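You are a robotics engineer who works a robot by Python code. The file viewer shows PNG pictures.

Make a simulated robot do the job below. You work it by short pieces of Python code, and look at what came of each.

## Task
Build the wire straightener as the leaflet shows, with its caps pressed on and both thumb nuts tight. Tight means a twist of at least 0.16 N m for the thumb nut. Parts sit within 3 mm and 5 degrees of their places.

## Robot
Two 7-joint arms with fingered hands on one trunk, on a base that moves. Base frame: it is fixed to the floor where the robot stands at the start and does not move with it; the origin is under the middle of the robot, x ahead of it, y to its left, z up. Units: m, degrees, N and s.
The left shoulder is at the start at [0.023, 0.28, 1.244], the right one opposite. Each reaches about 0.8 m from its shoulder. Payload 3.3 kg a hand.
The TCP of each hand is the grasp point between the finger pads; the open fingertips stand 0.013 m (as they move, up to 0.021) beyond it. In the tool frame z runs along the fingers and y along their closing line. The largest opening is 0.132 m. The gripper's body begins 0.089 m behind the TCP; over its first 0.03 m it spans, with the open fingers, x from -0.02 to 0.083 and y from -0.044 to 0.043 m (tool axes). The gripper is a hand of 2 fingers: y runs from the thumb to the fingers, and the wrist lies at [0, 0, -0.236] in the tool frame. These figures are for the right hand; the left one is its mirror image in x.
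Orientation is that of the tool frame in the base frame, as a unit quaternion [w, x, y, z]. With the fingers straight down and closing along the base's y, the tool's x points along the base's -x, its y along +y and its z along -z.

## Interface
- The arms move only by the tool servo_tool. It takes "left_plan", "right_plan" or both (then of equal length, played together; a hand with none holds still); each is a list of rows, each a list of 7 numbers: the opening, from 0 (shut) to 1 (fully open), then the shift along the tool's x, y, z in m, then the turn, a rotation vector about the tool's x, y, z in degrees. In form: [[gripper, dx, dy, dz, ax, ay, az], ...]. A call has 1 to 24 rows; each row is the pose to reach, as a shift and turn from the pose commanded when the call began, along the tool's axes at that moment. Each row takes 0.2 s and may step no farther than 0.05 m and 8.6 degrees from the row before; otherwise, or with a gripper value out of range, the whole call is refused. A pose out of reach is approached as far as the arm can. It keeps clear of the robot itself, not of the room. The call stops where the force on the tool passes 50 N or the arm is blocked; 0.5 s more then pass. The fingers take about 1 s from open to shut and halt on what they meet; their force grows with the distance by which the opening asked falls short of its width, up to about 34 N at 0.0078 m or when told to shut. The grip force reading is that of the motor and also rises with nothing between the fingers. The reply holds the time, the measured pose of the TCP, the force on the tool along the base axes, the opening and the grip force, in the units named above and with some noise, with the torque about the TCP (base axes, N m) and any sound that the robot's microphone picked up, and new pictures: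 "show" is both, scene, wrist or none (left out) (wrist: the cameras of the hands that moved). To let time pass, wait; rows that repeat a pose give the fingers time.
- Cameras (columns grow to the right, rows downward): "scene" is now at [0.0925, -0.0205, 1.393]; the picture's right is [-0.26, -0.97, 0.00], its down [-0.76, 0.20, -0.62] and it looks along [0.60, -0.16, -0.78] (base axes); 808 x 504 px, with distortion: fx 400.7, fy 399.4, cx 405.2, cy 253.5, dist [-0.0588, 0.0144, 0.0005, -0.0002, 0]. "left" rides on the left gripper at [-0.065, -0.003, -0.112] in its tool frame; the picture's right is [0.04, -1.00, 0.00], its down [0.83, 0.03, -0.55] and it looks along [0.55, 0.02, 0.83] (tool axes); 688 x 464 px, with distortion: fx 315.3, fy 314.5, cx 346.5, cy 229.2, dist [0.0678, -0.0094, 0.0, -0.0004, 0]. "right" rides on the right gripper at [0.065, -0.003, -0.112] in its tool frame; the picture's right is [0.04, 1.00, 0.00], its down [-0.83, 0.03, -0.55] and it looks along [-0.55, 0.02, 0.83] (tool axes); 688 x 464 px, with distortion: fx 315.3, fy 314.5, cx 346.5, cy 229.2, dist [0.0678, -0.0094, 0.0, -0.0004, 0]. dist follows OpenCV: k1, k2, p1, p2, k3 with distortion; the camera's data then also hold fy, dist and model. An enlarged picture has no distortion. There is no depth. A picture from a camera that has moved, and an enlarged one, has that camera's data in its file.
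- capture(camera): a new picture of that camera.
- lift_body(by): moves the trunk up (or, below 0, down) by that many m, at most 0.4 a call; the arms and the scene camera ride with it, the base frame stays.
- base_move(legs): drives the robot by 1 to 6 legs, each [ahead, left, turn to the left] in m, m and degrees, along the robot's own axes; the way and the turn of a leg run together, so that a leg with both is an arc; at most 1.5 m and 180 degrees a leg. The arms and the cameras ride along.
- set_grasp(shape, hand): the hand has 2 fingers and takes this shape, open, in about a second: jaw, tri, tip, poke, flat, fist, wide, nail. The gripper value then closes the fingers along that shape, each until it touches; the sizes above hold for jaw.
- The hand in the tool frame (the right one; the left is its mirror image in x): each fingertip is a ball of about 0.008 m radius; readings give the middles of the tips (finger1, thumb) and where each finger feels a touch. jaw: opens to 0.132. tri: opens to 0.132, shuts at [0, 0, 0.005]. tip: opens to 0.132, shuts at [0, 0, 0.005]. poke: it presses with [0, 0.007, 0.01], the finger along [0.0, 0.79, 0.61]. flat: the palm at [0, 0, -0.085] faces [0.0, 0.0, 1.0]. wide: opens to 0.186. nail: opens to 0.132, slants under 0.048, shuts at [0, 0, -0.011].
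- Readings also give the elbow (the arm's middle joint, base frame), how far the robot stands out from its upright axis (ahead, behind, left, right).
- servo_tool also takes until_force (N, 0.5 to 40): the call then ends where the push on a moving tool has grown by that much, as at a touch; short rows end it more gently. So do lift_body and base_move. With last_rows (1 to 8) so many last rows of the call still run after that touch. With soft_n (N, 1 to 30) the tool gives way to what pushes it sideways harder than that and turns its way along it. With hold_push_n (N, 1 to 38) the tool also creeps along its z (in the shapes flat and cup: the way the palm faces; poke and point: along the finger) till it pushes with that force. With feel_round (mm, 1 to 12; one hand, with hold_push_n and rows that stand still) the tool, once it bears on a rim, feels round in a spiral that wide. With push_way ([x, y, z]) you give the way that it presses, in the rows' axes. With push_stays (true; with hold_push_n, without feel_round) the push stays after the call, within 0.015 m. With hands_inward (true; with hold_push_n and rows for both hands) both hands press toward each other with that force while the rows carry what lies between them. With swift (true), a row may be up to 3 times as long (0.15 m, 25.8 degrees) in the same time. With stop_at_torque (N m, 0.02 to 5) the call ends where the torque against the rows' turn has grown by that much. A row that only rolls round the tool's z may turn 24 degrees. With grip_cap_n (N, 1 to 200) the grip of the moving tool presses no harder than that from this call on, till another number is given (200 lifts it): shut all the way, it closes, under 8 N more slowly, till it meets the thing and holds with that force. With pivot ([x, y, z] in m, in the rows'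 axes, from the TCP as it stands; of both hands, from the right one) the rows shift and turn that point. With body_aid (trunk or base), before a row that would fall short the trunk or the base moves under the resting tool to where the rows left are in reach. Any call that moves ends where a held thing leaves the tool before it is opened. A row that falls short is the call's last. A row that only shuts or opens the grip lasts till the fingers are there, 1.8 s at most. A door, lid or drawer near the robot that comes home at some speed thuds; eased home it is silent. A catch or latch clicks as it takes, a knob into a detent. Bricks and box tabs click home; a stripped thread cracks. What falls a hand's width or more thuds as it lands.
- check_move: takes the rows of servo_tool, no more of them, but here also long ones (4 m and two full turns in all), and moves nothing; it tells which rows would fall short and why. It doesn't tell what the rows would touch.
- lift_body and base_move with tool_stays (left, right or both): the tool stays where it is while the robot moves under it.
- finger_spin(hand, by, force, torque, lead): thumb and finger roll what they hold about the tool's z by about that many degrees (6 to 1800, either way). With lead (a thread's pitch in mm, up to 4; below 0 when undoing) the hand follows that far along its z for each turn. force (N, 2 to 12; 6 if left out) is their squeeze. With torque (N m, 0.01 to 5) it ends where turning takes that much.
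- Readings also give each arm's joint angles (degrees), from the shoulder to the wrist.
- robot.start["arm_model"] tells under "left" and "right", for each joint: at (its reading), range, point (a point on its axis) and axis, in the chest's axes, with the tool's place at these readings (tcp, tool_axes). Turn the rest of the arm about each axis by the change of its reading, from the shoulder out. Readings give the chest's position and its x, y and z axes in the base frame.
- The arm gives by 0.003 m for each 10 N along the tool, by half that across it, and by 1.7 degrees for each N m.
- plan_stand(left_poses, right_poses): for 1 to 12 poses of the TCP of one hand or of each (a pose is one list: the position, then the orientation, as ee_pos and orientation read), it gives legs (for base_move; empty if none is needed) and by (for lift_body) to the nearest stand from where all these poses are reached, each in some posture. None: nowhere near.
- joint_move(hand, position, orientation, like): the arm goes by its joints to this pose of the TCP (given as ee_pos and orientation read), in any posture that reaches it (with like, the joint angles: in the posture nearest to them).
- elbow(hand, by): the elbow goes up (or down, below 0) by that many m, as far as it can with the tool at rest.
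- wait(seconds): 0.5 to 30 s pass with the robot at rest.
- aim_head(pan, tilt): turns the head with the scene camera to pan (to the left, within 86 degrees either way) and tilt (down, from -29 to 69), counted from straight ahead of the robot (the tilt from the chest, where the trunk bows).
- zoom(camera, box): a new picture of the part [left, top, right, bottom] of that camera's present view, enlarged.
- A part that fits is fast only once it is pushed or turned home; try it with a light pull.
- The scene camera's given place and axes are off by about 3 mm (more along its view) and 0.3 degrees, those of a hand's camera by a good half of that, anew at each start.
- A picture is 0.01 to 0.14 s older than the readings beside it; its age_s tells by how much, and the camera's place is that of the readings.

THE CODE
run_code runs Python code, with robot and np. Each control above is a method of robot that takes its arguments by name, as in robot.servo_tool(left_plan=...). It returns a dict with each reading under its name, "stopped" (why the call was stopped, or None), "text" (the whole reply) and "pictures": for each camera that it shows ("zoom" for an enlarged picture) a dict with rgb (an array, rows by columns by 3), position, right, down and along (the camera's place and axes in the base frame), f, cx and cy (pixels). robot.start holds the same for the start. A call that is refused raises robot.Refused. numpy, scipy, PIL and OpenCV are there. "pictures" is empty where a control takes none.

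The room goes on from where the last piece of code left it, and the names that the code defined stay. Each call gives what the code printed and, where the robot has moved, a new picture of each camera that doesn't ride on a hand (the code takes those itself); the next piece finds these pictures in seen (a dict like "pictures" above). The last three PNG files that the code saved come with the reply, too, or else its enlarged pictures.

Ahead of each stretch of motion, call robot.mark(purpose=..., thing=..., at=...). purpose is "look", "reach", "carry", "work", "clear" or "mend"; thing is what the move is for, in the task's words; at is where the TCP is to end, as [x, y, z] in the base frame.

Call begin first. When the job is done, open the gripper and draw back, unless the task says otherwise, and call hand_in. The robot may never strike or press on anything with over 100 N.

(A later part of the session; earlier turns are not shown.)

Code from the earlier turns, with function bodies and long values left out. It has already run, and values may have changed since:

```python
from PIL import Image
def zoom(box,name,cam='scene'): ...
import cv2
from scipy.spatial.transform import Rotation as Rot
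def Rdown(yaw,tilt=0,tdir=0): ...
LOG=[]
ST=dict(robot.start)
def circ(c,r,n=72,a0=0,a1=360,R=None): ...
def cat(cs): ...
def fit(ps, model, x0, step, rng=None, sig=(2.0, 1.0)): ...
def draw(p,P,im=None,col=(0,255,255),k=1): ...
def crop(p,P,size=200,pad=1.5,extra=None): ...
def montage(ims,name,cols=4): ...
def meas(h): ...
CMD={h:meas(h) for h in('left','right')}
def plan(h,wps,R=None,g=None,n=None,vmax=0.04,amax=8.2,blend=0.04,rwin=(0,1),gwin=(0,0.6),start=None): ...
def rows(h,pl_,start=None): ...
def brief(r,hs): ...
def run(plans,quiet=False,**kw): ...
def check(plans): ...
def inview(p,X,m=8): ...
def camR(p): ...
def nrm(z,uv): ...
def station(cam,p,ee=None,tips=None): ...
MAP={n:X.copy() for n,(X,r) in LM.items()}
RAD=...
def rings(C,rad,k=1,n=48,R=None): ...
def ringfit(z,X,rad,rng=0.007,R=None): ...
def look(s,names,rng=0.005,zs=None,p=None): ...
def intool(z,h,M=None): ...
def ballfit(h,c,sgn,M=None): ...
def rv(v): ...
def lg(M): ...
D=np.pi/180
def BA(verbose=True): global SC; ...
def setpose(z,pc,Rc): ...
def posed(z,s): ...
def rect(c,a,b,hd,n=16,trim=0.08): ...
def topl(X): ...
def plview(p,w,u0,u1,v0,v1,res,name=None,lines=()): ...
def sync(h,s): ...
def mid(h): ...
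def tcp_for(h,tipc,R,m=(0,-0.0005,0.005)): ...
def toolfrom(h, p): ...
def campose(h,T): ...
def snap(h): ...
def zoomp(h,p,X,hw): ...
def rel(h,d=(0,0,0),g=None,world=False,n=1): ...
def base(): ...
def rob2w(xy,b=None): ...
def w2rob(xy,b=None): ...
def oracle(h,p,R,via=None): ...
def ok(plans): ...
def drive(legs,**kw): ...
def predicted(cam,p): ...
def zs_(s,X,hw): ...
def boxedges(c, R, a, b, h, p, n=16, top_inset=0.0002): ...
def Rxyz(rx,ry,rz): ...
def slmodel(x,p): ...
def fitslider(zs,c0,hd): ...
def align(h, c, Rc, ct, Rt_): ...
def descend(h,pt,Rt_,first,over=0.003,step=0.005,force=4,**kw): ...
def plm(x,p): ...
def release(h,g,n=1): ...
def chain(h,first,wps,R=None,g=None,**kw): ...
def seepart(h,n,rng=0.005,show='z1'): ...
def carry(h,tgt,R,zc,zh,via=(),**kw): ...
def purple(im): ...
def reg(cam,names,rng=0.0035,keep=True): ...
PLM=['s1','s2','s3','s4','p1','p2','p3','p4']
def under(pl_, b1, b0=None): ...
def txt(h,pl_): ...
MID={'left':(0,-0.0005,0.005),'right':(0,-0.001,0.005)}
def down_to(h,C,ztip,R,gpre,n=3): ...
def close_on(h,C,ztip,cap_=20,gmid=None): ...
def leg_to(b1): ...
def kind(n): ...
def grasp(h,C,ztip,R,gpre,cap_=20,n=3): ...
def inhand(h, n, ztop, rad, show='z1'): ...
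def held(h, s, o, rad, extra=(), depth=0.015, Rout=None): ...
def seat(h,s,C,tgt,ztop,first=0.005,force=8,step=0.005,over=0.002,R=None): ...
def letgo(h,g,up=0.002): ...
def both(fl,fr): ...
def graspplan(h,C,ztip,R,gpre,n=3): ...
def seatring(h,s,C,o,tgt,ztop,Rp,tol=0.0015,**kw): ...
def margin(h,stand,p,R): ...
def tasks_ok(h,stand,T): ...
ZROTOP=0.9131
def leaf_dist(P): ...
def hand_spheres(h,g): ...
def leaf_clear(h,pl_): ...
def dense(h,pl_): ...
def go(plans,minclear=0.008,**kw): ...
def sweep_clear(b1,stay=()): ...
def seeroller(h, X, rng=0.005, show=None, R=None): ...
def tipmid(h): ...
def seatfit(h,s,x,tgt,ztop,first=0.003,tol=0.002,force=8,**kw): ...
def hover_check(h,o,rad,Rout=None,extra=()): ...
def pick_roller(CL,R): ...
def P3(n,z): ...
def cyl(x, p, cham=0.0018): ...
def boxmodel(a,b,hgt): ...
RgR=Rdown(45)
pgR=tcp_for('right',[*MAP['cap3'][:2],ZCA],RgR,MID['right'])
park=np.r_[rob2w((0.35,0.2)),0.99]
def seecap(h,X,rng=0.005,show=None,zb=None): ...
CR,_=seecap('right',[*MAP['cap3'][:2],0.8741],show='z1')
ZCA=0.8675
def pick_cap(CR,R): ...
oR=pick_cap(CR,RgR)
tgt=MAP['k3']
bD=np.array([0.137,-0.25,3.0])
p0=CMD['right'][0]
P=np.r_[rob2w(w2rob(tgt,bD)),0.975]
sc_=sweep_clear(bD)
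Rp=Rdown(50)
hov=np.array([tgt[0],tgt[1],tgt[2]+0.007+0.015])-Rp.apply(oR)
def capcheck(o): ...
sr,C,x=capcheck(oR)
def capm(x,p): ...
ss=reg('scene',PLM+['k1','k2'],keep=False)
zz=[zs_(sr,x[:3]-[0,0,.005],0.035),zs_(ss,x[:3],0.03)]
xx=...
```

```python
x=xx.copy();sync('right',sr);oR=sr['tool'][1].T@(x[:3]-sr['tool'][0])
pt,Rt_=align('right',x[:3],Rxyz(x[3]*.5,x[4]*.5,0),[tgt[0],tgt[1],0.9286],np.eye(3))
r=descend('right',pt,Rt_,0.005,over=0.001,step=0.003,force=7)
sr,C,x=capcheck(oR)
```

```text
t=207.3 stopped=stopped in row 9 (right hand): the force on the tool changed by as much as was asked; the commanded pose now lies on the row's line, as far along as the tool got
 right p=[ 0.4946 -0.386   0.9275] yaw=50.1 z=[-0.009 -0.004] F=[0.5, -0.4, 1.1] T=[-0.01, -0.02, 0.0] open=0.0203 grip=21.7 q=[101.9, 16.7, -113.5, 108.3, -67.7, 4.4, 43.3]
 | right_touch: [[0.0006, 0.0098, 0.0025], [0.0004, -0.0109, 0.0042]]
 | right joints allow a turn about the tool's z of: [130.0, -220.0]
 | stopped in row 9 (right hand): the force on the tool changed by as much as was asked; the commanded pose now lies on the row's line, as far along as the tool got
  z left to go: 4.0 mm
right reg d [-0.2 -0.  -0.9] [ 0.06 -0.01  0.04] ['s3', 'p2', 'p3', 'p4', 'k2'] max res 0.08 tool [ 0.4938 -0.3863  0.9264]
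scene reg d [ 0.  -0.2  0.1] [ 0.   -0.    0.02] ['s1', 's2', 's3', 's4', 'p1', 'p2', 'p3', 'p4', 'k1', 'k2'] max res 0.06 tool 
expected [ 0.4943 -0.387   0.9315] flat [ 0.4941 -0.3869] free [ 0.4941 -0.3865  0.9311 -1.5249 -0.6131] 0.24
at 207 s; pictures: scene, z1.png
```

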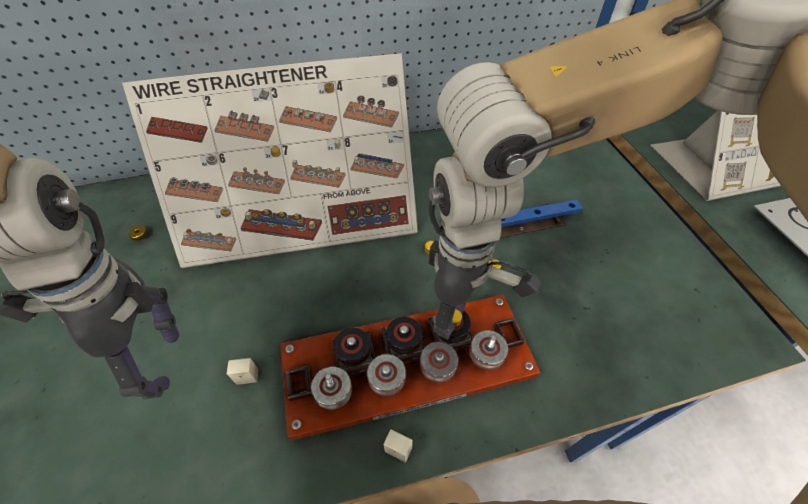

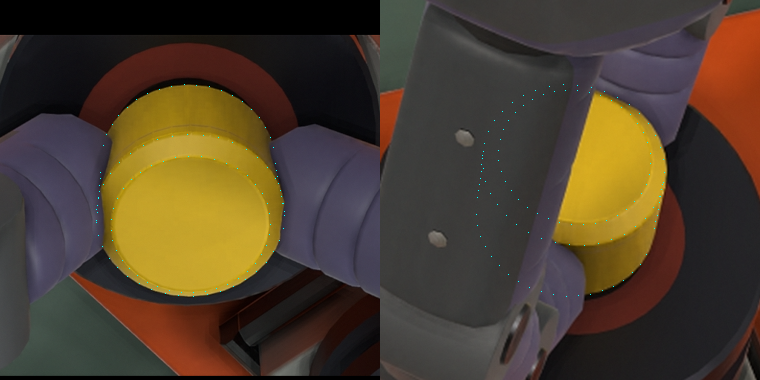

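```python
robot.mark(purpose='work',thing='cap',at=[float(tgt[0]),float(tgt[1]),0.9235])
sync('right',sr)
r=go({'right':rel('right',(0.0002,-0.0005,-0.010),world=True,n=5)},until_force=22)
print(r['text'][-600:])
sr,C,x=capcheck(oR)
```

```text
t=209.0 stopped=stopped in row 5 (right hand): the force on the tool changed by as much as was asked; the commanded pose now lies on the row's line, as far along as the tool got
 right p=[ 0.4946 -0.3859  0.9271] yaw=50.3 z=[-0.005 -0.003] F=[-0.2, -0.5, 3.7] T=[-0.04, -0.08, 0.05] open=0.0202 grip=22.5 q=[101.8, 16.8, -113.4, 108.2, -67.8, 4.3, 43.1]
 | right_touch: [[0.0003, 0.0099, 0.0028], [0.0003, -0.0109, 0.0037]]
 | right joints allow a turn about the tool's z of: [130.0, -220.0]
 | stopped in row 5 (right hand): the force on the tool changed by as much as was asked; the commanded pose now lies on the row's line, as far along as the tool got
, 16.8, -113.4, 108.2, -67.8, 4.3, 43.1]
right_elbow: [0.4632, -0.5695, 1.3085]
right joints allow a turn about the tool's z of: [130.0, -220.0]
trunk travel left (down, up): [-0.546, 0.215]
robot x, y, heading: [0.1378, -0.2467, 3.2]
stands out: [0.416, 0.3, 0.447, 0.401]
chest position: [0.1464, -0.2501, 1.2644]
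chest axes: [[0.9982, 0.0574, -0.015], [-0.0574, 0.9984, -0.0003], [0.0149, 0.0011, 0.9999]]
head pan, tilt: [-14.9, 51.3]
stopped in row 5 (right hand): the force on the tool changed by as much as was asked; the commanded pose now lies on the row's line, as far along as the tool got
right reg d [ 0.1 -0.1 -0.7] [ 0.02  0.03 -0.08] ['s3', 'p2', 'p3', 'p4', 'k2'] max res 0.07 tool [ 0.4944 -0.3866  0.9263]
scene reg d [ 0.  -0.3  0.1] [0.01 0.   0.02] ['s1', 's2', 's3', 's4', 'p1', 'p2', 'p3', 'p4', 'k1', 'k2'] max res 0.07 tool 
expected [ 0.4949 -0.3873  0.9314] flat [ 0.4947 -0.3872] free [ 0.4948 -0.3866  0.931  -2.4224  0.0083] 0.25
at 209 s; pictures: scene, z1.png
```

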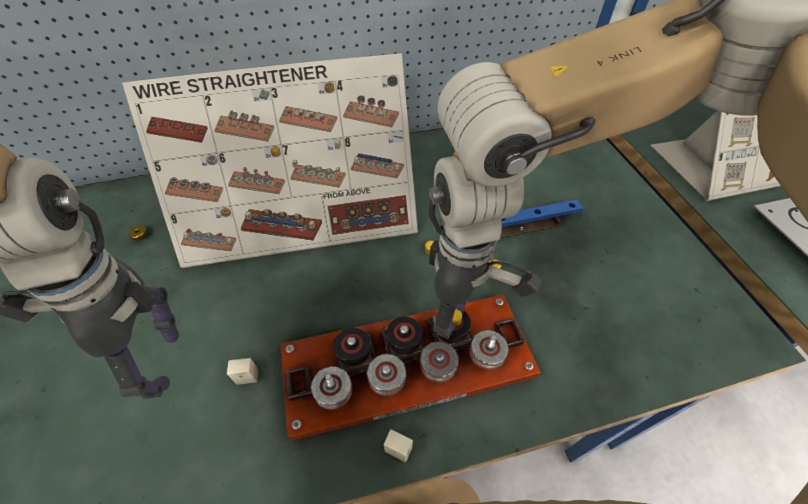

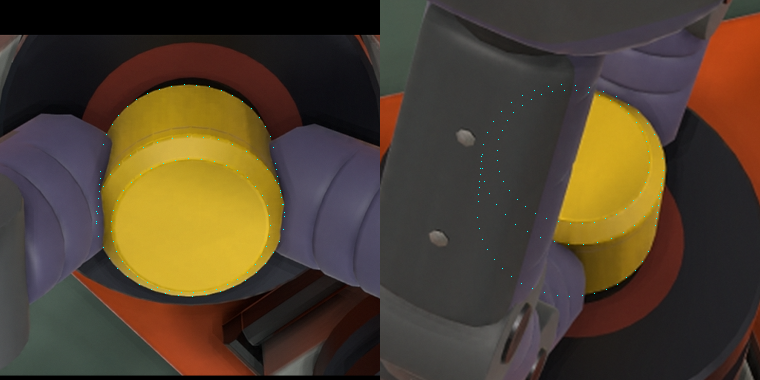

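```python
ss=reg('scene',PLM+['k1','k2'],keep=False)
zf=zoom([240,200,330,250],'z1')
zf2=zoom([250,200,300,232],'z2')
zg=zoom([225,150,295,200],'z3')
```

```text
scene reg d [ 0.  -0.3  0.1] [0.01 0.   0.02] ['s1', 's2', 's3', 's4', 'p1', 'p2', 'p3', 'p4', 'k1', 'k2'] max res 0.07 tool
at 209 s; pictures: z1.png, z2.png, z3.png
```

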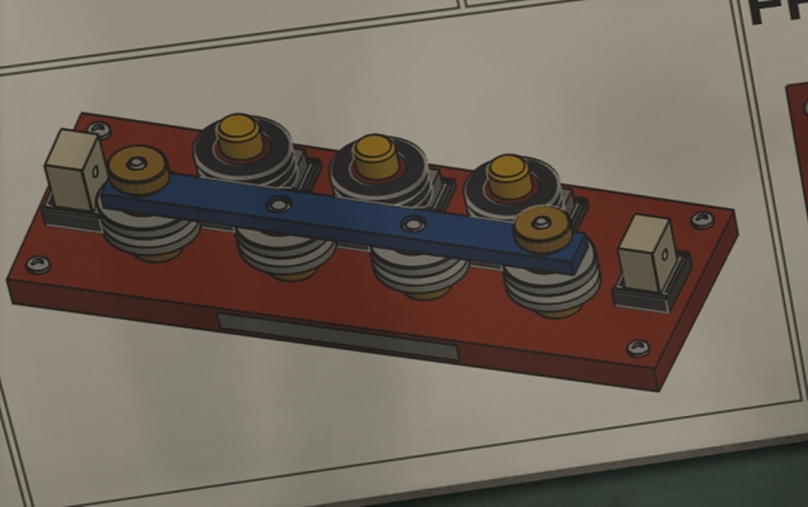

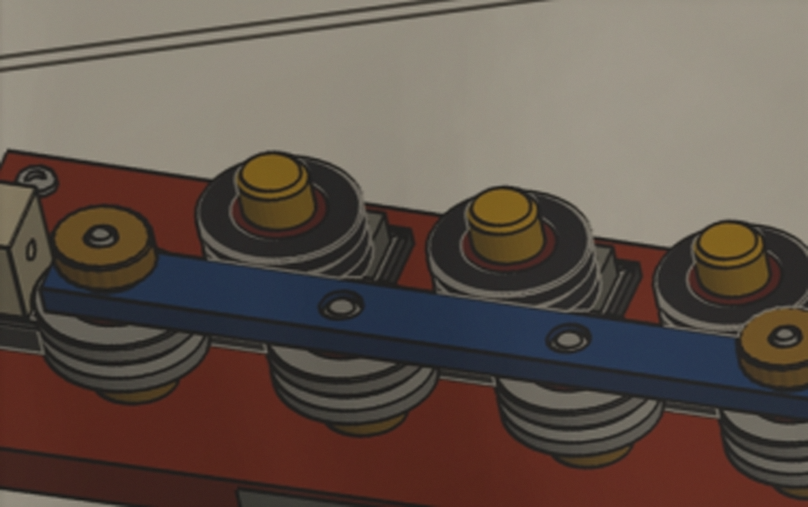

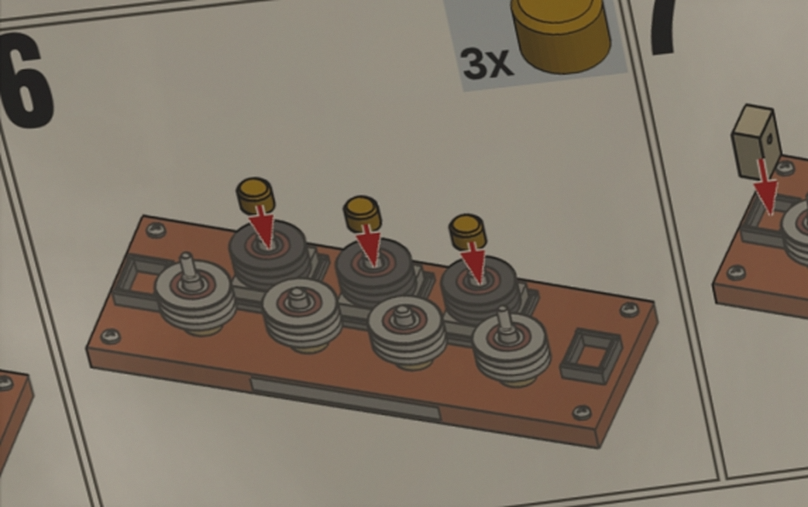

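```python
sync('right',sr)
r=run({'right':rel('right',(0,0,0),n=6)},hold_push_n=30,grip_cap_n=32)
sr,C,x=capcheck(oR)
```

```text
t=210.4 stopped=None
 right p=[ 0.4957 -0.3869  0.9255] yaw=50.2 z=[-0.002 -0.005] F=[-1.5, -3.3, 29.2] T=[-0.1, -0.08, -0.04] open=0.0210 grip=32.0 q=[101.4, 16.6, -113.4, 107.7, -67.9, 3.8, 42.9]
 | right_touch: [[0.0005, 0.0111, 0.0053], [0.0, -0.0118, 0.0058]]
 | right joints allow a turn about the tool's z of: [130.0, -220.0]
right reg d [-0.5 -0.5 -0.2] [0.02 0.02 0.01] ['s3', 'p2', 'p3', 'p4', 'k2'] max res 0.07 tool [ 0.4946 -0.3864  0.9254]
scene reg d [-0.  -0.3  0. ] [ 0.   -0.    0.02] ['s1', 's2', 's3', 's4', 'p1', 'p2', 'p3', 'p4', 'k1', 'k2'] max res 0.07 tool 
expected [ 0.4951 -0.3871  0.9304] flat [ 0.4949 -0.3863] free [ 0.4947 -0.3862  0.9307 -2.6151 -0.6347] 0.24
at 210 s; pictures: scene, z1.png
```

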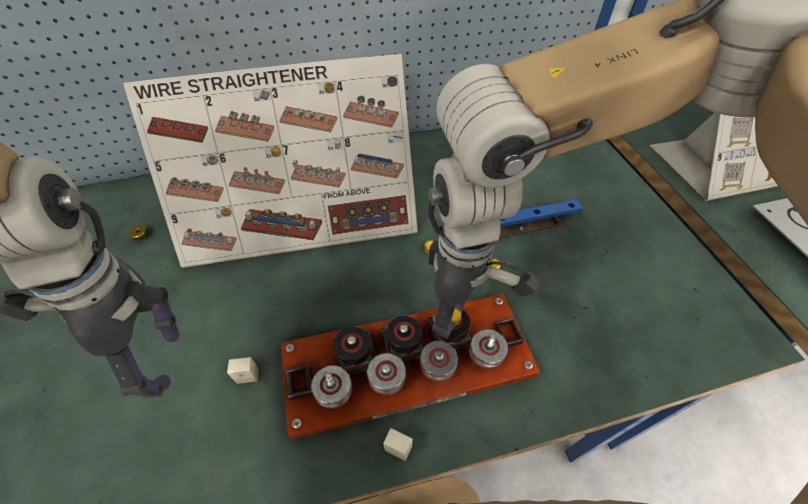

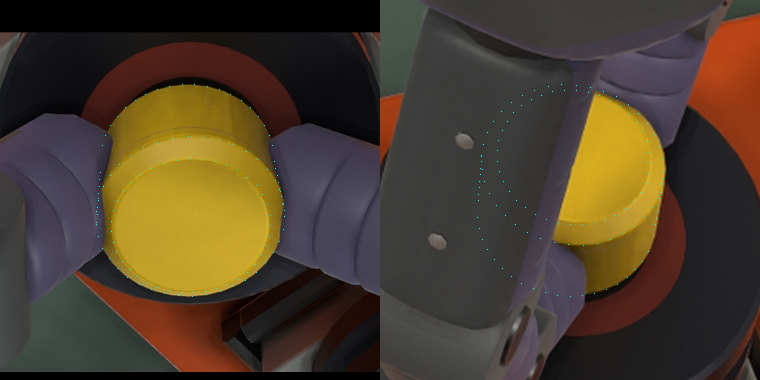

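```python
sl=reg('left',PLM+['k1','k2'],keep=False)
zl=zs_(sl,x[:3]-[0,0,.01],0.03);Image.fromarray(zl['rgb']).save('z2.png')
zr=zs_(sr,x[:3]-[0,0,.008],0.025);Image.fromarray(zr['rgb']).save('z3.png')
ss=reg('scene',PLM+['k1','k2'],keep=False)
zz=[zr,zs_(ss,x[:3],0.03),zl]
xx,sc=fit(zz,capm,x,[2e-4,2e-4,3e-4,1,1],sig=(3.,1.5,1.));print(xx,sc)
Cr,kr,s_=ringfit(zs_(sr,[tgt[0],tgt[1],ZROTOP],0.04),[tgt[0],tgt[1],ZROTOP],[(0.0145,0)],0.002);print(Cr,kr)
montage([crop(p,cat([capm(xx,p),circ([Cr[0],Cr[1],ZROTOP],.0145,40)])[0],380,1.5) for p in zz],'z1',3)
```

```text
left reg d [-0.7  0.2  0.4] [ 0.01 -0.06 -0.02] ['s1', 's2', 's3', 'p1', 'p2', 'p3', 'k1', 'k2'] max res 0.08 tool [ 0.4739 -0.0319  0.9894]
scene reg d [-0.  -0.3  0. ] [0.   0.   0.02] ['s1', 's2', 's3', 's4', 'p1', 'p2', 'p3', 'p4', 'k1', 'k2'] max res 0.07 tool 
[ 0.4946 -0.3865  0.9311 -1.4968 -0.7588] 0.1987147354789681
[ 0.4941 -0.3873  0.9131] 0.9980661699392146
at 210 s; pictures: z2.png, z3.png, z1.png
```

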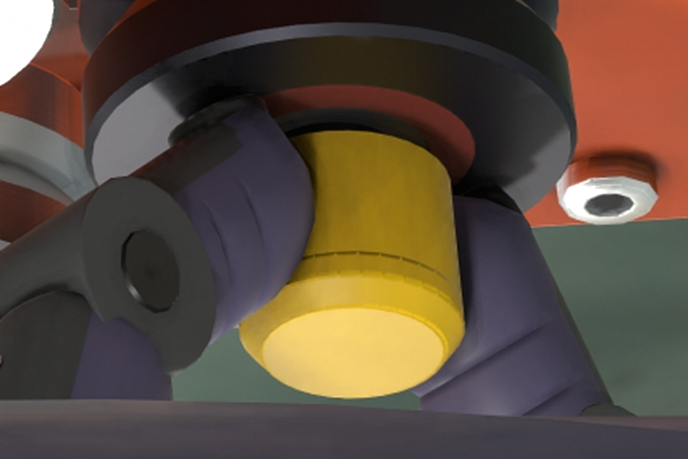

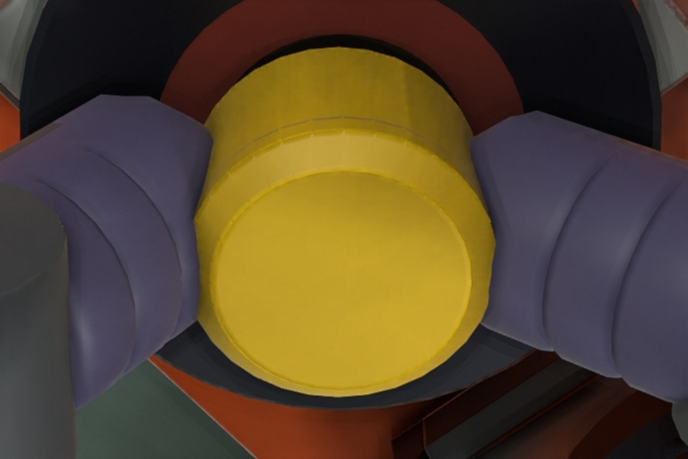

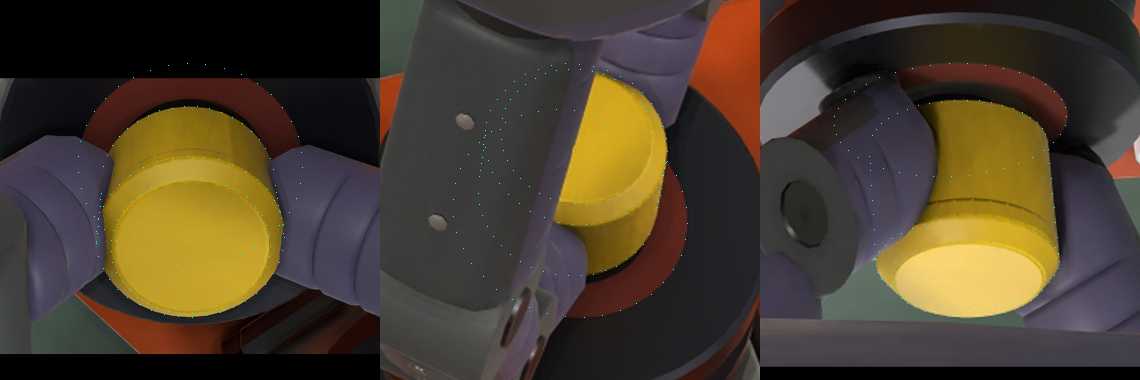

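```python
im=zf2['rgb'][170:310,410:610];im=cv2.resize(im,None,fx=5,fy=5,interpolation=cv2.INTER_CUBIC);im=np.clip(im.astype(float)*1.7,0,255).astype(np.uint8)
for y in range(170,310,10): cv2.putText(im,str(y),(0,(y-170)*5+6),0,0.35,(255,255,0),1);cv2.line(im,(30,(y-170)*5+2),(40,(y-170)*5+2),(255,255,0),1)
Image.fromarray(im).save('z1.png')
```

```text
at 210 s; pictures: z1.png
```

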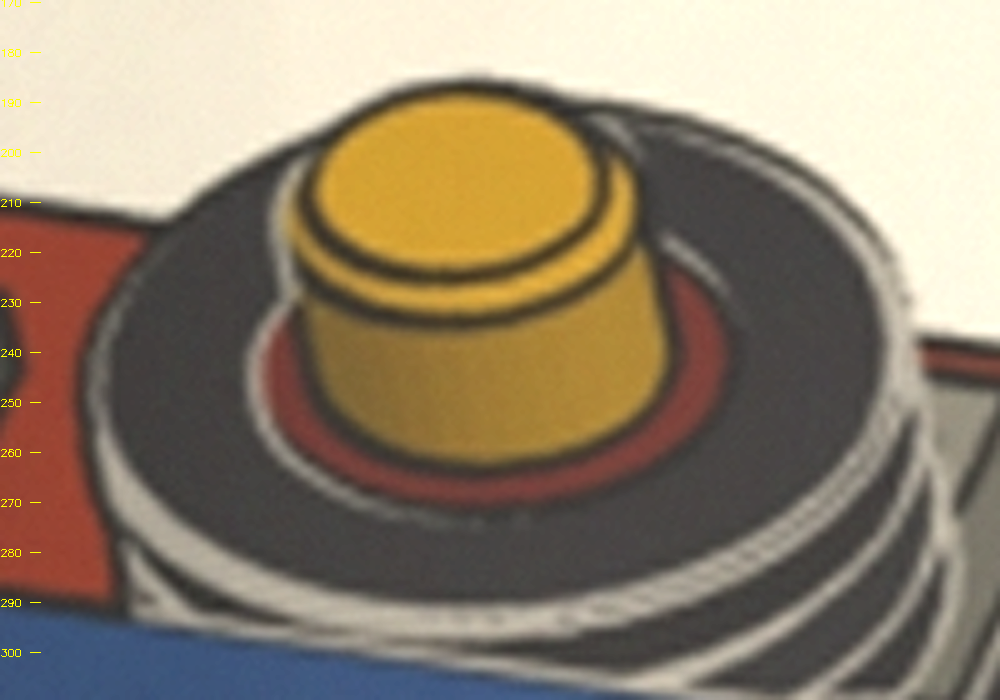

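```python
sync('right',sr);p0,R0=CMD['right']
dR=Rot.from_rotvec([1.5*D,0.6*D,0]);piv=np.array([0.4948,-0.3869,0.920]);p1=piv+[-0.0004,-0.0008,0]+dR.apply(p0-piv)
pl_=[(0.0,p0+(p1-p0)*min(1,(i+1)/3),Rot.from_rotvec(dR.as_rotvec()*min(1,(i+1)/3))*R0) for i in range(7)]
r=run({'right':pl_},hold_push_n=38)
sr,C,x=capcheck(oR)
sl=reg('left',PLM+['k1','k2'],keep=False);ss=reg('scene',PLM+['k1','k2'],keep=False)
zz=[zs_(sr,x[:3]-[0,0,.008],0.03),zs_(ss,x[:3],0.03),zs_(sl,x[:3]-[0,0,.01],0.03)]
xx,sc=fit(zz,capm,x,[2e-4,2e-4,3e-4,1,1],sig=(3.,1.5,1.));print(xx,sc)
montage([crop(p,capm(xx,p)[0],380,1.9) for p in zz],'z1',3)
```

```text
t=212.0 stopped=None
 right p=[ 0.4958 -0.386   0.9254] yaw=50.1 z=[-0.007  0.021] F=[-1.6, -4.3, 37.0] T=[-0.23, -0.12, -0.01] open=0.0221 grip=31.9 q=[101.1, 18.3, -113.2, 107.9, -67.0, 3.8, 41.6]
 | right_touch: [[0.0015, 0.0123, 0.0057], [0.0012, -0.0121, 0.0057]]
 | right joints allow a turn about the tool's z of: [130.0, -220.0]
right reg d [-0.5 -1.7 -0. ] [ 0.01 -0.05 -0.04] ['s3', 'p2', 'p3', 'p4', 'k2'] max res 0.16 tool [ 0.4953 -0.3871  0.9251]
scene reg d [-0.  -0.3  0.1] [ 0.01 -0.01  0.02] ['s1', 's2', 's3', 's4', 'p1', 'p2', 'p3', 'p4', 'k1', 'k2'] max res 0.08 tool 
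expected [ 0.4958 -0.388   0.9301] flat [ 0.4951 -0.3864] free [ 0.4948 -0.3864  0.9308 -2.6085 -0.3884] 0.25
left reg d [-0.7  0.2  0.4] [ 0.01 -0.05 -0.01] ['s1', 's2', 's3', 'p1', 'p2', 'p3', 'k1', 'k2'] max res 0.10 tool [ 0.4739 -0.0318  0.9896]
scene reg d [-0.  -0.3  0.1] [ 0.01 -0.01  0.02] ['s1', 's2', 's3', 's4', 'p1', 'p2', 'p3', 'p4', 'k1', 'k2'] max res 0.08 tool 
[ 0.4947 -0.3867  0.9312 -1.9678 -0.1944] 0.19916493691543735
at 212 s; pictures: scene, z1.png
```

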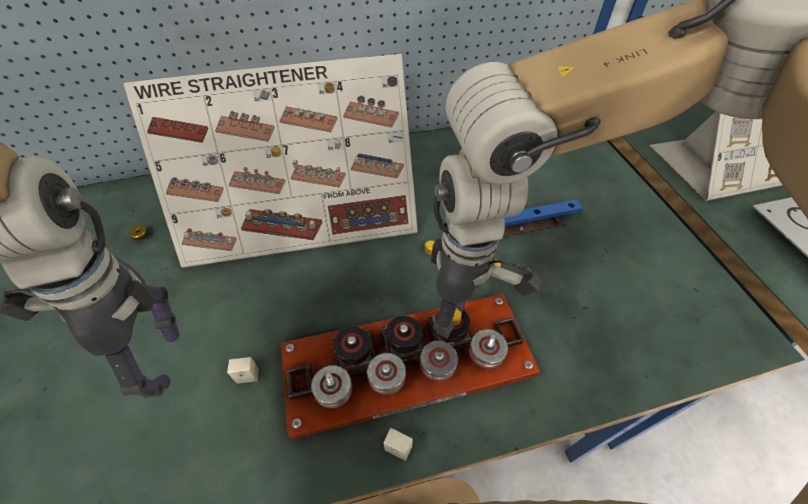

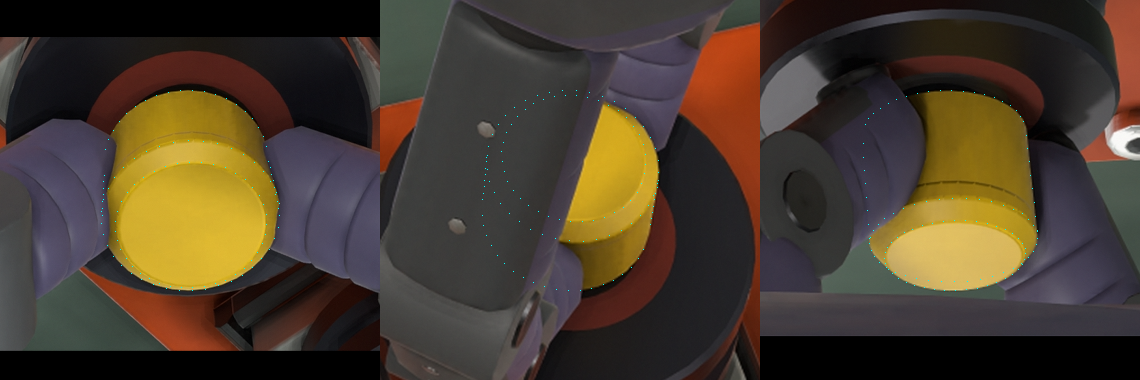

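```python
sync('right',sr)
r=run({'right':rel('right',(0,0,0.012),world=True,n=3)+rel('right',(0,0,0.012),world=True)*2})
```

```text
t=213.1 stopped=None
 right p=[ 0.4954 -0.3865  0.9262] yaw=50.1 z=[-0.012  0.021] F=[2.5, -0.4, 7.7] T=[-0.1, -0.09, 0.03] open=0.0211 grip=31.8 q=[101.3, 18.5, -112.9, 108.7, -67.1, 3.9, 42.1]
 | right_touch: [[0.0009, 0.0112, 0.003], [-0.0001, -0.011, 0.0038]]
 | right joints allow a turn about the tool's z of: [130.0, -220.0]
at 213 s; pictures: scene
```

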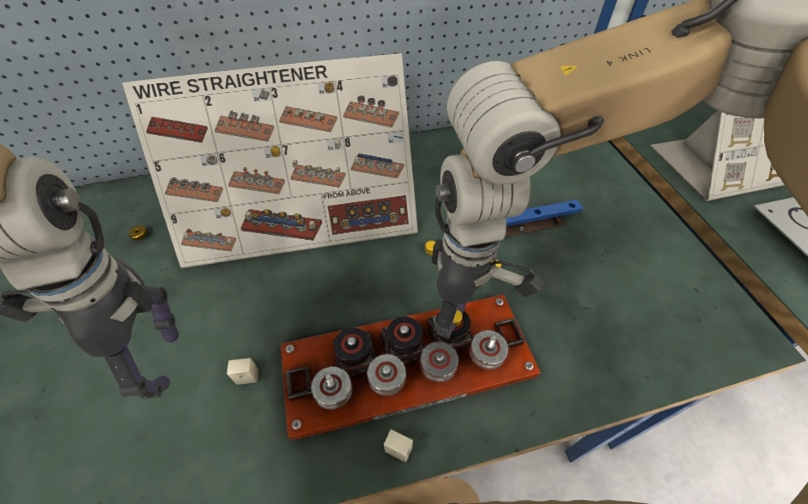

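```python
r=run({'right':rel('right',(0,0,0.006),world=True,n=2)+rel('right',(0,0,0.006),world=True)*3})
sr,C,x=capcheck(oR)
sl=reg('left',PLM+['k1','k2'],keep=False);ss=reg('scene',PLM+['k1','k2'],keep=False)
zz=[zs_(sr,x[:3]-[0,0,.008],0.03),zs_(ss,x[:3],0.03),zs_(sl,x[:3]-[0,0,.01],0.03)]
xx,sc=fit(zz,capm,x,[2e-4,2e-4,3e-4,1,1],sig=(3.,1.5,1.));print(xx,sc)
montage([crop(p,cat([capm(xx,p),circ([0.4941,-0.3873,ZROTOP],.0145,40)])[0],380,1.6) for p in zz],'z1',3)
```

```text
t=214.2 stopped=None
 right p=[ 0.4925 -0.3867  0.9307] yaw=50.1 z=[-0.018  0.025] F=[2.0, 0.1, -1.1] T=[0.0, 0.02, 0.02] open=0.0208 grip=31.6 q=[101.7, 18.8, -112.4, 109.1, -67.4, 4.6, 42.3]
 | right_touch: [[-0.0002, 0.0096, 0.0025], [0.0002, -0.0101, 0.0032]]
 | right joints allow a turn about the tool's z of: [130.0, -220.0]
right reg d [ 0.6 -0.1  0.3] [ 0.06 -0.02 -0.  ] ['s3', 'p2', 'p3', 'p4', 'k2'] max res 0.05 tool [ 0.4935 -0.387   0.9298]
scene reg d [-0.  -0.4  0.1] [ 0.01 -0.    0.02] ['s1', 's2', 's3', 's4', 'p1', 'p2', 'p3', 'p4', 'k1', 'k2'] max res 0.07 tool 
expected [ 0.4941 -0.3878  0.9348] flat [ 0.4938 -0.387 ] free [ 0.4936 -0.3871  0.9347  0.5413 -1.1738] 0.25
left reg d [-0.8  0.4  0.4] [-0.02 -0.09 -0.01] ['s1', 's2', 's3', 'p1', 'p2', 'p3', 'k1', 'k2'] max res 0.09 tool [ 0.4744 -0.0321  0.9898]
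scene reg d [-0.  -0.4  0.1] [ 0.01 -0.    0.02] ['s1', 's2', 's3', 's4', 'p1', 'p2', 'p3', 'p4', 'k1', 'k2'] max res 0.07 tool 
[ 0.4935 -0.3874  0.9351  1.3234 -1.2433] 0.17804751046695821
at 214 s; pictures: scene, z1.png
```

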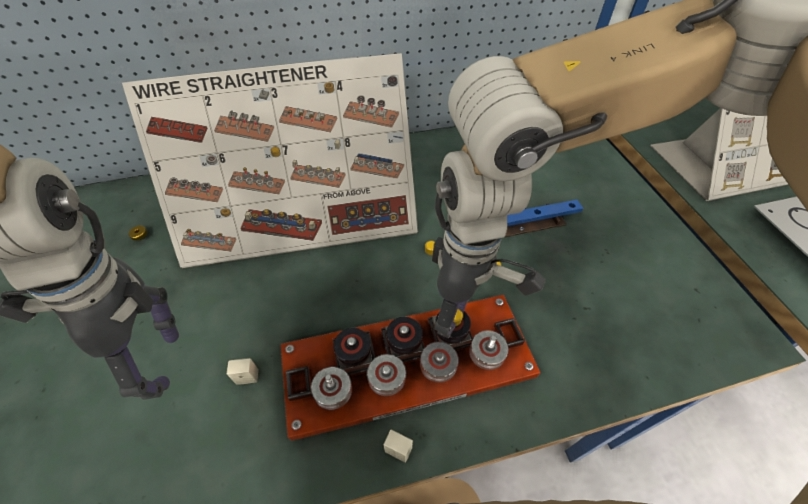

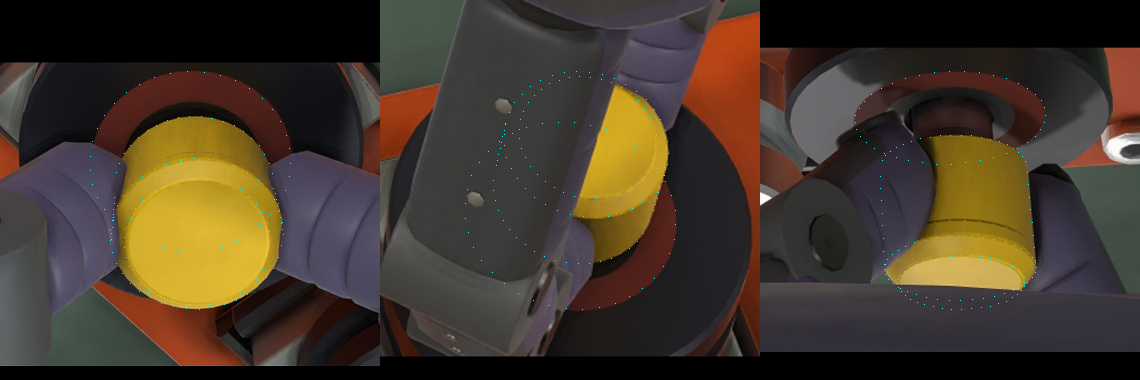

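```python
robot.mark(purpose='mend',thing='cap',at=[float(tgt[0]),float(tgt[1]),0.932])
sync('right',sr);p0,R0=CMD['right']
pt,Rt_=align('right',xx[:3],np.eye(3),[0.4942,-0.3874,0.9322],np.eye(3));Rv=Rdown(50)
pl_=[(0.0,pt,Rot.from_rotvec((Rv*R0.inv()).as_rotvec()*0.5)*R0),(0.0,pt,Rv),(0.215,pt,Rv),(0.215,pt+[0,0,0.005],Rv)]
r=run({'right':pl_},grip_cap_n=25)
sr=reg('right',PLM+['k1','k2']);sl=reg('left',PLM+['k1','k2'],keep=False);ss=reg('scene',PLM+['k1','k2'],keep=False)
def cap3(c0,views,show='z1'):
    zz=[zs_(s,np.array(c0)-[0,0,.007],0.03) for s in views];best=None
    for dz in(-0.003,0,0.003):
        xx,sc=fit(zz,capm,np.r_[c0[0],c0[1],c0[2]+dz,0,0],[3e-4,3e-4,5e-4,1,1],sig=(4.,2.,1.))
        if best is None or sc>best[1]: best=(xx,sc)
    xx=best[0];print('cap',xx,round(best[1],2))
    if show: montage([crop(p,capm(xx,p)[0],340,1.9) for p in zz],show,len(zz))
    return xx
xx=cap3([0.4942,-0.3874,0.930],[sr,ss,sl])
```

```text
t=215.8 stopped=None
 right p=[ 0.4953 -0.3867  0.933 ] yaw=50.1 z=[-0.006  0.004] F=[-0.1, 0.6, 0.4] T=[-0.02, -0.01, -0.01] open=0.0273 grip=0.0 q=[102.1, 17.6, -112.4, 109.2, -68.4, 4.4, 43.4]
 | right joints allow a turn about the tool's z of: [130.0, -220.0]
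right reg d [-1.  -0.2 -0.1] [0.   0.01 0.03] ['s3', 'p3', 'p4', 'k2'] max res 0.03 tool [ 0.4941 -0.3871  0.9318]
left reg d [-0.7  0.3  0.4] [-0.02 -0.09 -0.02] ['s1', 's2', 's3', 'p1', 'p2', 'p3', 'k1', 'k2'] max res 0.10 tool [ 0.4744 -0.0322  0.9896]
scene reg d [-0.  -0.3  0.1] [ 0.01 -0.    0.02] ['s1', 's2', 's3', 's4', 'p1', 'p2', 'p3', 'p4', 'k1', 'k2'] max res 0.11 tool 
cap [ 0.4938 -0.3875  0.9364  1.9176 -2.3873] 0.19
at 216 s; pictures: scene, z1.png
```

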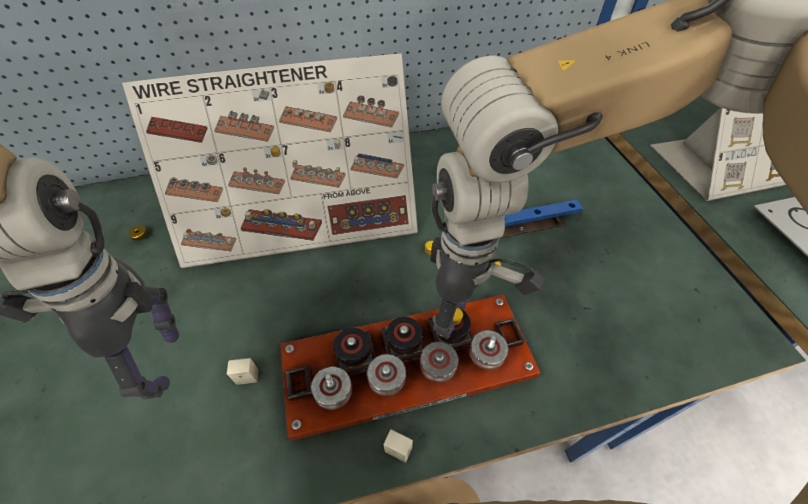

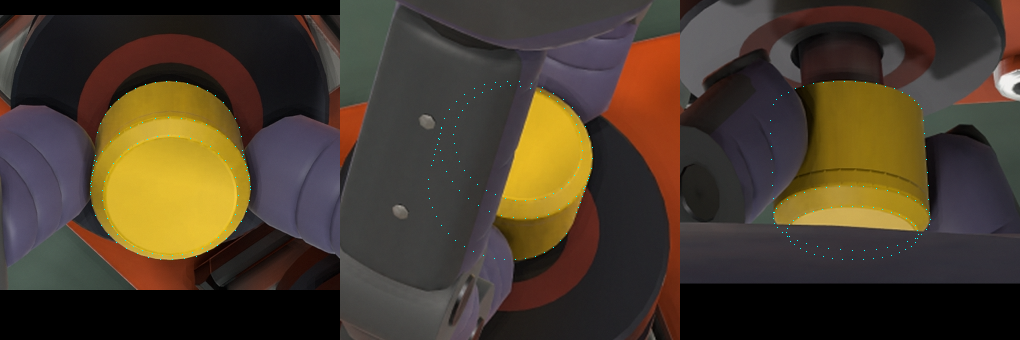

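```python
print(ST['right_fingertips'])
sync('right',sr);Rv=Rdown(50)
pg=tcp_for('right',[0.4941,-0.3874,xx[2]+0.001-0.005],Rv,MID['right'])
r=go({'right':[(0.215,pg,Rv),(0.0,pg,Rv)]},grip_cap_n=25)
print(ST['right_fingertips'])
sr=reg('right',PLM+['k1','k2']);sl=reg('left',PLM+['k1','k2'],keep=False);ss=reg('scene',PLM+['k1','k2'],keep=False)
xx=cap3([0.4942,-0.3874,0.936],[sr,ss,sl]);oR=sr['tool'][1].T@(xx[:3]-sr['tool'][0]);print(oR)
```

```text
[[-0.0002, 0.0188, 0.0042], [0.0002, -0.0174, 0.0039]]
t=216.7 stopped=None
 right p=[ 0.4944 -0.3863  0.9373] yaw=50.2 z=[ 0.001 -0.006] F=[-0.7, 0.5, -0.1] T=[-0.02, 0.0, -0.01] open=0.0145 grip=24.7 q=[102.9, 17.1, -111.9, 109.8, -69.3, 4.7, 44.5]
 | right_touch: [[-0.0003, 0.0099, 0.0057], [0.0002, -0.0098, 0.0039]]
 | right joints allow a turn about the tool's z of: [130.0, -220.0]
[[-0.0004, 0.0162, 0.0061], [0.0005, -0.0159, 0.0048]]
right reg d [-0.7 -0.6  0.3] [ 0.03 -0.01  0.  ] ['s3', 'p2', 'p3', 'p4', 'k2'] max res 0.06 tool [ 0.4932 -0.3863  0.9371]
left reg d [-0.4 -0.   1.1] [-0.01 -0.1   0.04] ['s1', 's2', 's3', 'p1', 'p2', 'p3', 'k1', 'k2'] max res 0.08 tool [ 0.4745 -0.0319  0.9895]
scene reg d [-0.1 -0.3  0.1] [ 0.01 -0.    0.02] ['s1', 's2', 's3', 's4', 'p1', 'p2', 'p3', 'p4', 'k1', 'k2'] max res 0.07 tool 
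cap [ 0.4929 -0.3866  0.9391 -0.1511 -3.8354] 0.17
[ 0.0004  0.0001 -0.0021]
at 217 s; pictures: scene, z1.png
```

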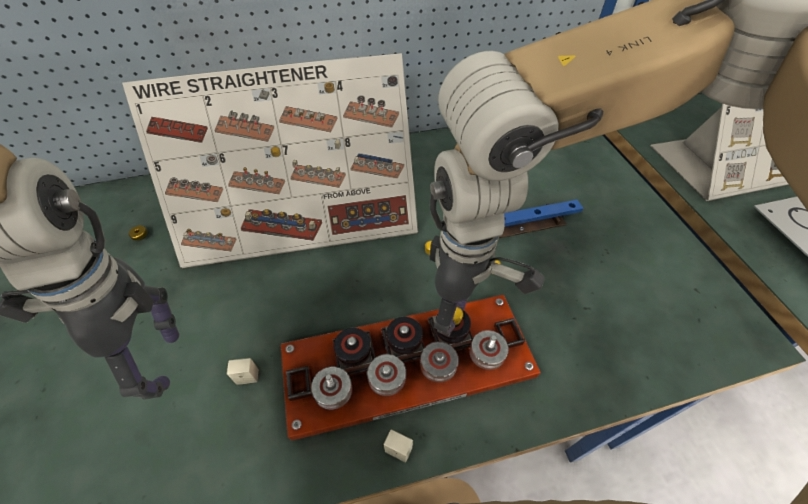

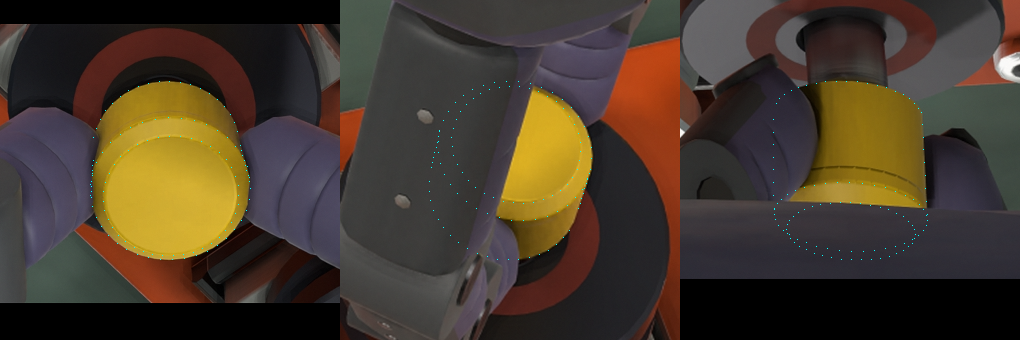

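```python
robot.mark(purpose='work',thing='cap',at=[float(tgt[0]),float(tgt[1]),0.927])
sync('right',sr);p0,R0=CMD['right']
a=p0+[0.0006,-0.0008,-0.003];b=p0+[0.0011,-0.0008,-0.019]
pl_=[(0.0,a,R0)]+[(0.0,a+(b-a)*(i+1)/6,R0) for i in range(6)]
r=go({'right':pl_},until_force=20)
print(ST['right_fingertips'])
sr=reg('right',PLM+['k1','k2']);sl=reg('left',PLM+['k1','k2'],keep=False);ss=reg('scene',PLM+['k1','k2'],keep=False)
xx=cap3(sr['tool'][0]+sr['tool'][1]@oR,[sr,ss,sl]);print(sr['tool'][1].T@(xx[:3]-sr['tool'][0]))
```

```text
t=218.8 stopped=stopped in row 7 (right hand): the force on the tool changed by as much as was asked; the commanded pose now lies on the row's line, as far along as the tool got
 right p=[ 0.4955 -0.3868  0.9275] yaw=50.2 z=[ 0.003 -0.005] F=[0.7, -0.7, 2.6] T=[0.01, 0.03, -0.02] open=0.0171 grip=24.6 q=[101.4, 17.1, -112.5, 108.7, -68.8, 3.4, 43.4]
 | right_touch: [[0.0004, 0.0095, 0.0049], [0.0002, -0.0106, 0.0042]]
 | right joints allow a turn about the tool's z of: [130.0, -220.0]
 | stopped in row 7 (right hand): the force on the tool changed by as much as was asked; the commanded pose now lies on the row's line, as far along as the tool got
[[0.0003, 0.015, 0.0051], [0.0, -0.0153, 0.004]]
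right reg d [-0.5 -0.4 -0.1] [-0.02  0.02 -0.05] ['s3', 'p2', 'p3', 'p4', 'k2'] max res 0.07 tool [ 0.4949 -0.3874  0.9271]
left reg d [-0.3 -0.2  1.1] [-0.01 -0.09  0.04] ['s1', 's2', 's3', 'p1', 'p2', 'p3', 'k1', 'k2'] max res 0.09 tool [ 0.4744 -0.032   0.9894]
scene reg d [ 0.  -0.3  0.1] [0.01 0.   0.02] ['s1', 's2', 's3', 's4', 'p1', 'p2', 'p3', 'p4', 'k1', 'k2'] max res 0.08 tool 
cap [ 0.4949 -0.3879  0.9309  0.6468 -2.2064] 0.2
[ 0.0003 -0.0004 -0.0037]
at 219 s; pictures: scene, z1.png
```

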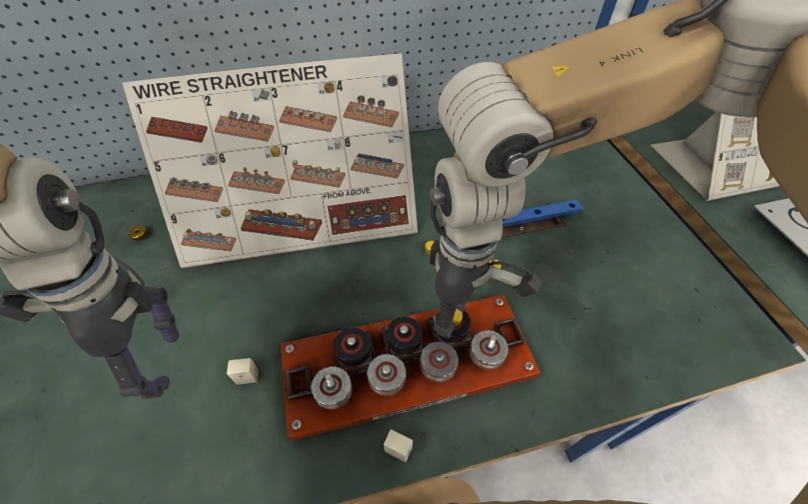

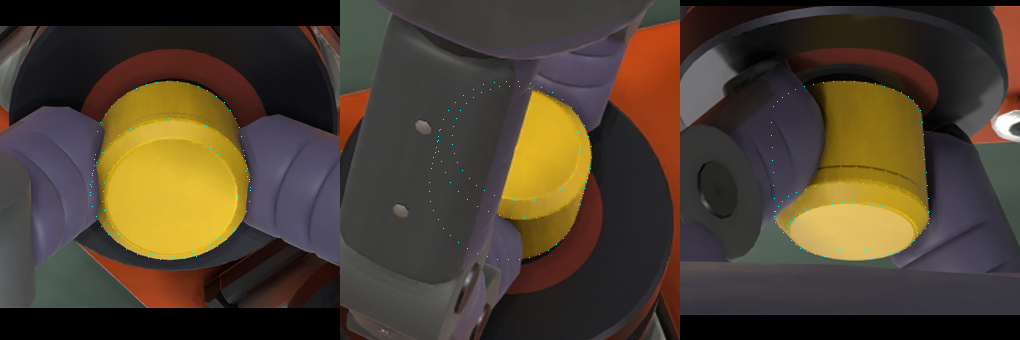

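```python
sync('right',sr);p0,R0=CMD['right'];Rv=Rdown(50)
up=tcp_for('right',[0.4943,-0.3875,0.9465],Rv,MID['right'])
r=run({'right':[(0.26,p0+[0,0,0.001],R0)]},quiet=True)
r=run({'right':[(0.26,p0+[0,0,0.012],Rv),(0.2,up,Rv),(0.0,up,Rv)]},grip_cap_n=25)
print(ST['right_fingertips'])
sr=reg('right',PLM+['k1','k2']);sl=reg('left',PLM+['k1','k2'],keep=False);ss=reg('scene',PLM+['k1','k2'],keep=False)
xx=cap3([0.4943,-0.3875,0.931],[sr,ss,sl]);print(sr['tool'][1].T@(xx[:3]-sr['tool'][0]))
Image.fromarray(zs_(sl,xx[:3]+[0,0,.005],0.05)['rgb']).save('z2.png');Image.fromarray(zs_(sr,xx[:3]+[0,0,.005],0.04)['rgb']).save('z3.png')
```

```text
t=222.4 stopped=None
 right p=[ 0.4941 -0.3869  0.9517] yaw=49.9 z=[0.002 0.001] F=[0.0, -0.4, -0.4] T=[0.04, -0.03, 0.01] open=0.0000 grip=25.2 q=[104.3, 18.1, -110.3, 111.1, -70.6, 6.1, 45.2]
 | right joints allow a turn about the tool's z of: [130.0, -220.0]
[[-0.0007, 0.0052, 0.0049], [0.0005, -0.0038, 0.004]]
right reg d [-0.9 -0.4 -0.6] [-0.01 -0.01  0.01] ['s3', 'p2', 'p3', 'p4'] max res 0.04 tool [ 0.4927 -0.3872  0.9506]
left reg d [-0.3 -0.1  1. ] [-0.02 -0.09  0.04] ['s1', 's2', 's3', 'p1', 'p2', 'p3', 'k1', 'k2'] max res 0.08 tool [ 0.4744 -0.0322  0.9894]
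scene reg d [-0.  -0.3  0.1] [0.01 0.   0.02] ['s1', 's2', 's3', 's4', 'p1', 'p2', 'p3', 'p4', 'k1', 'k2'] max res 0.07 tool 
cap [ 0.4956 -0.3874  0.9281  0.0354  0.4853] 0.16
[-0.0017 -0.0023  0.0225]
at 222 s; pictures: scene, z1.png, z2.png, z3.png
```

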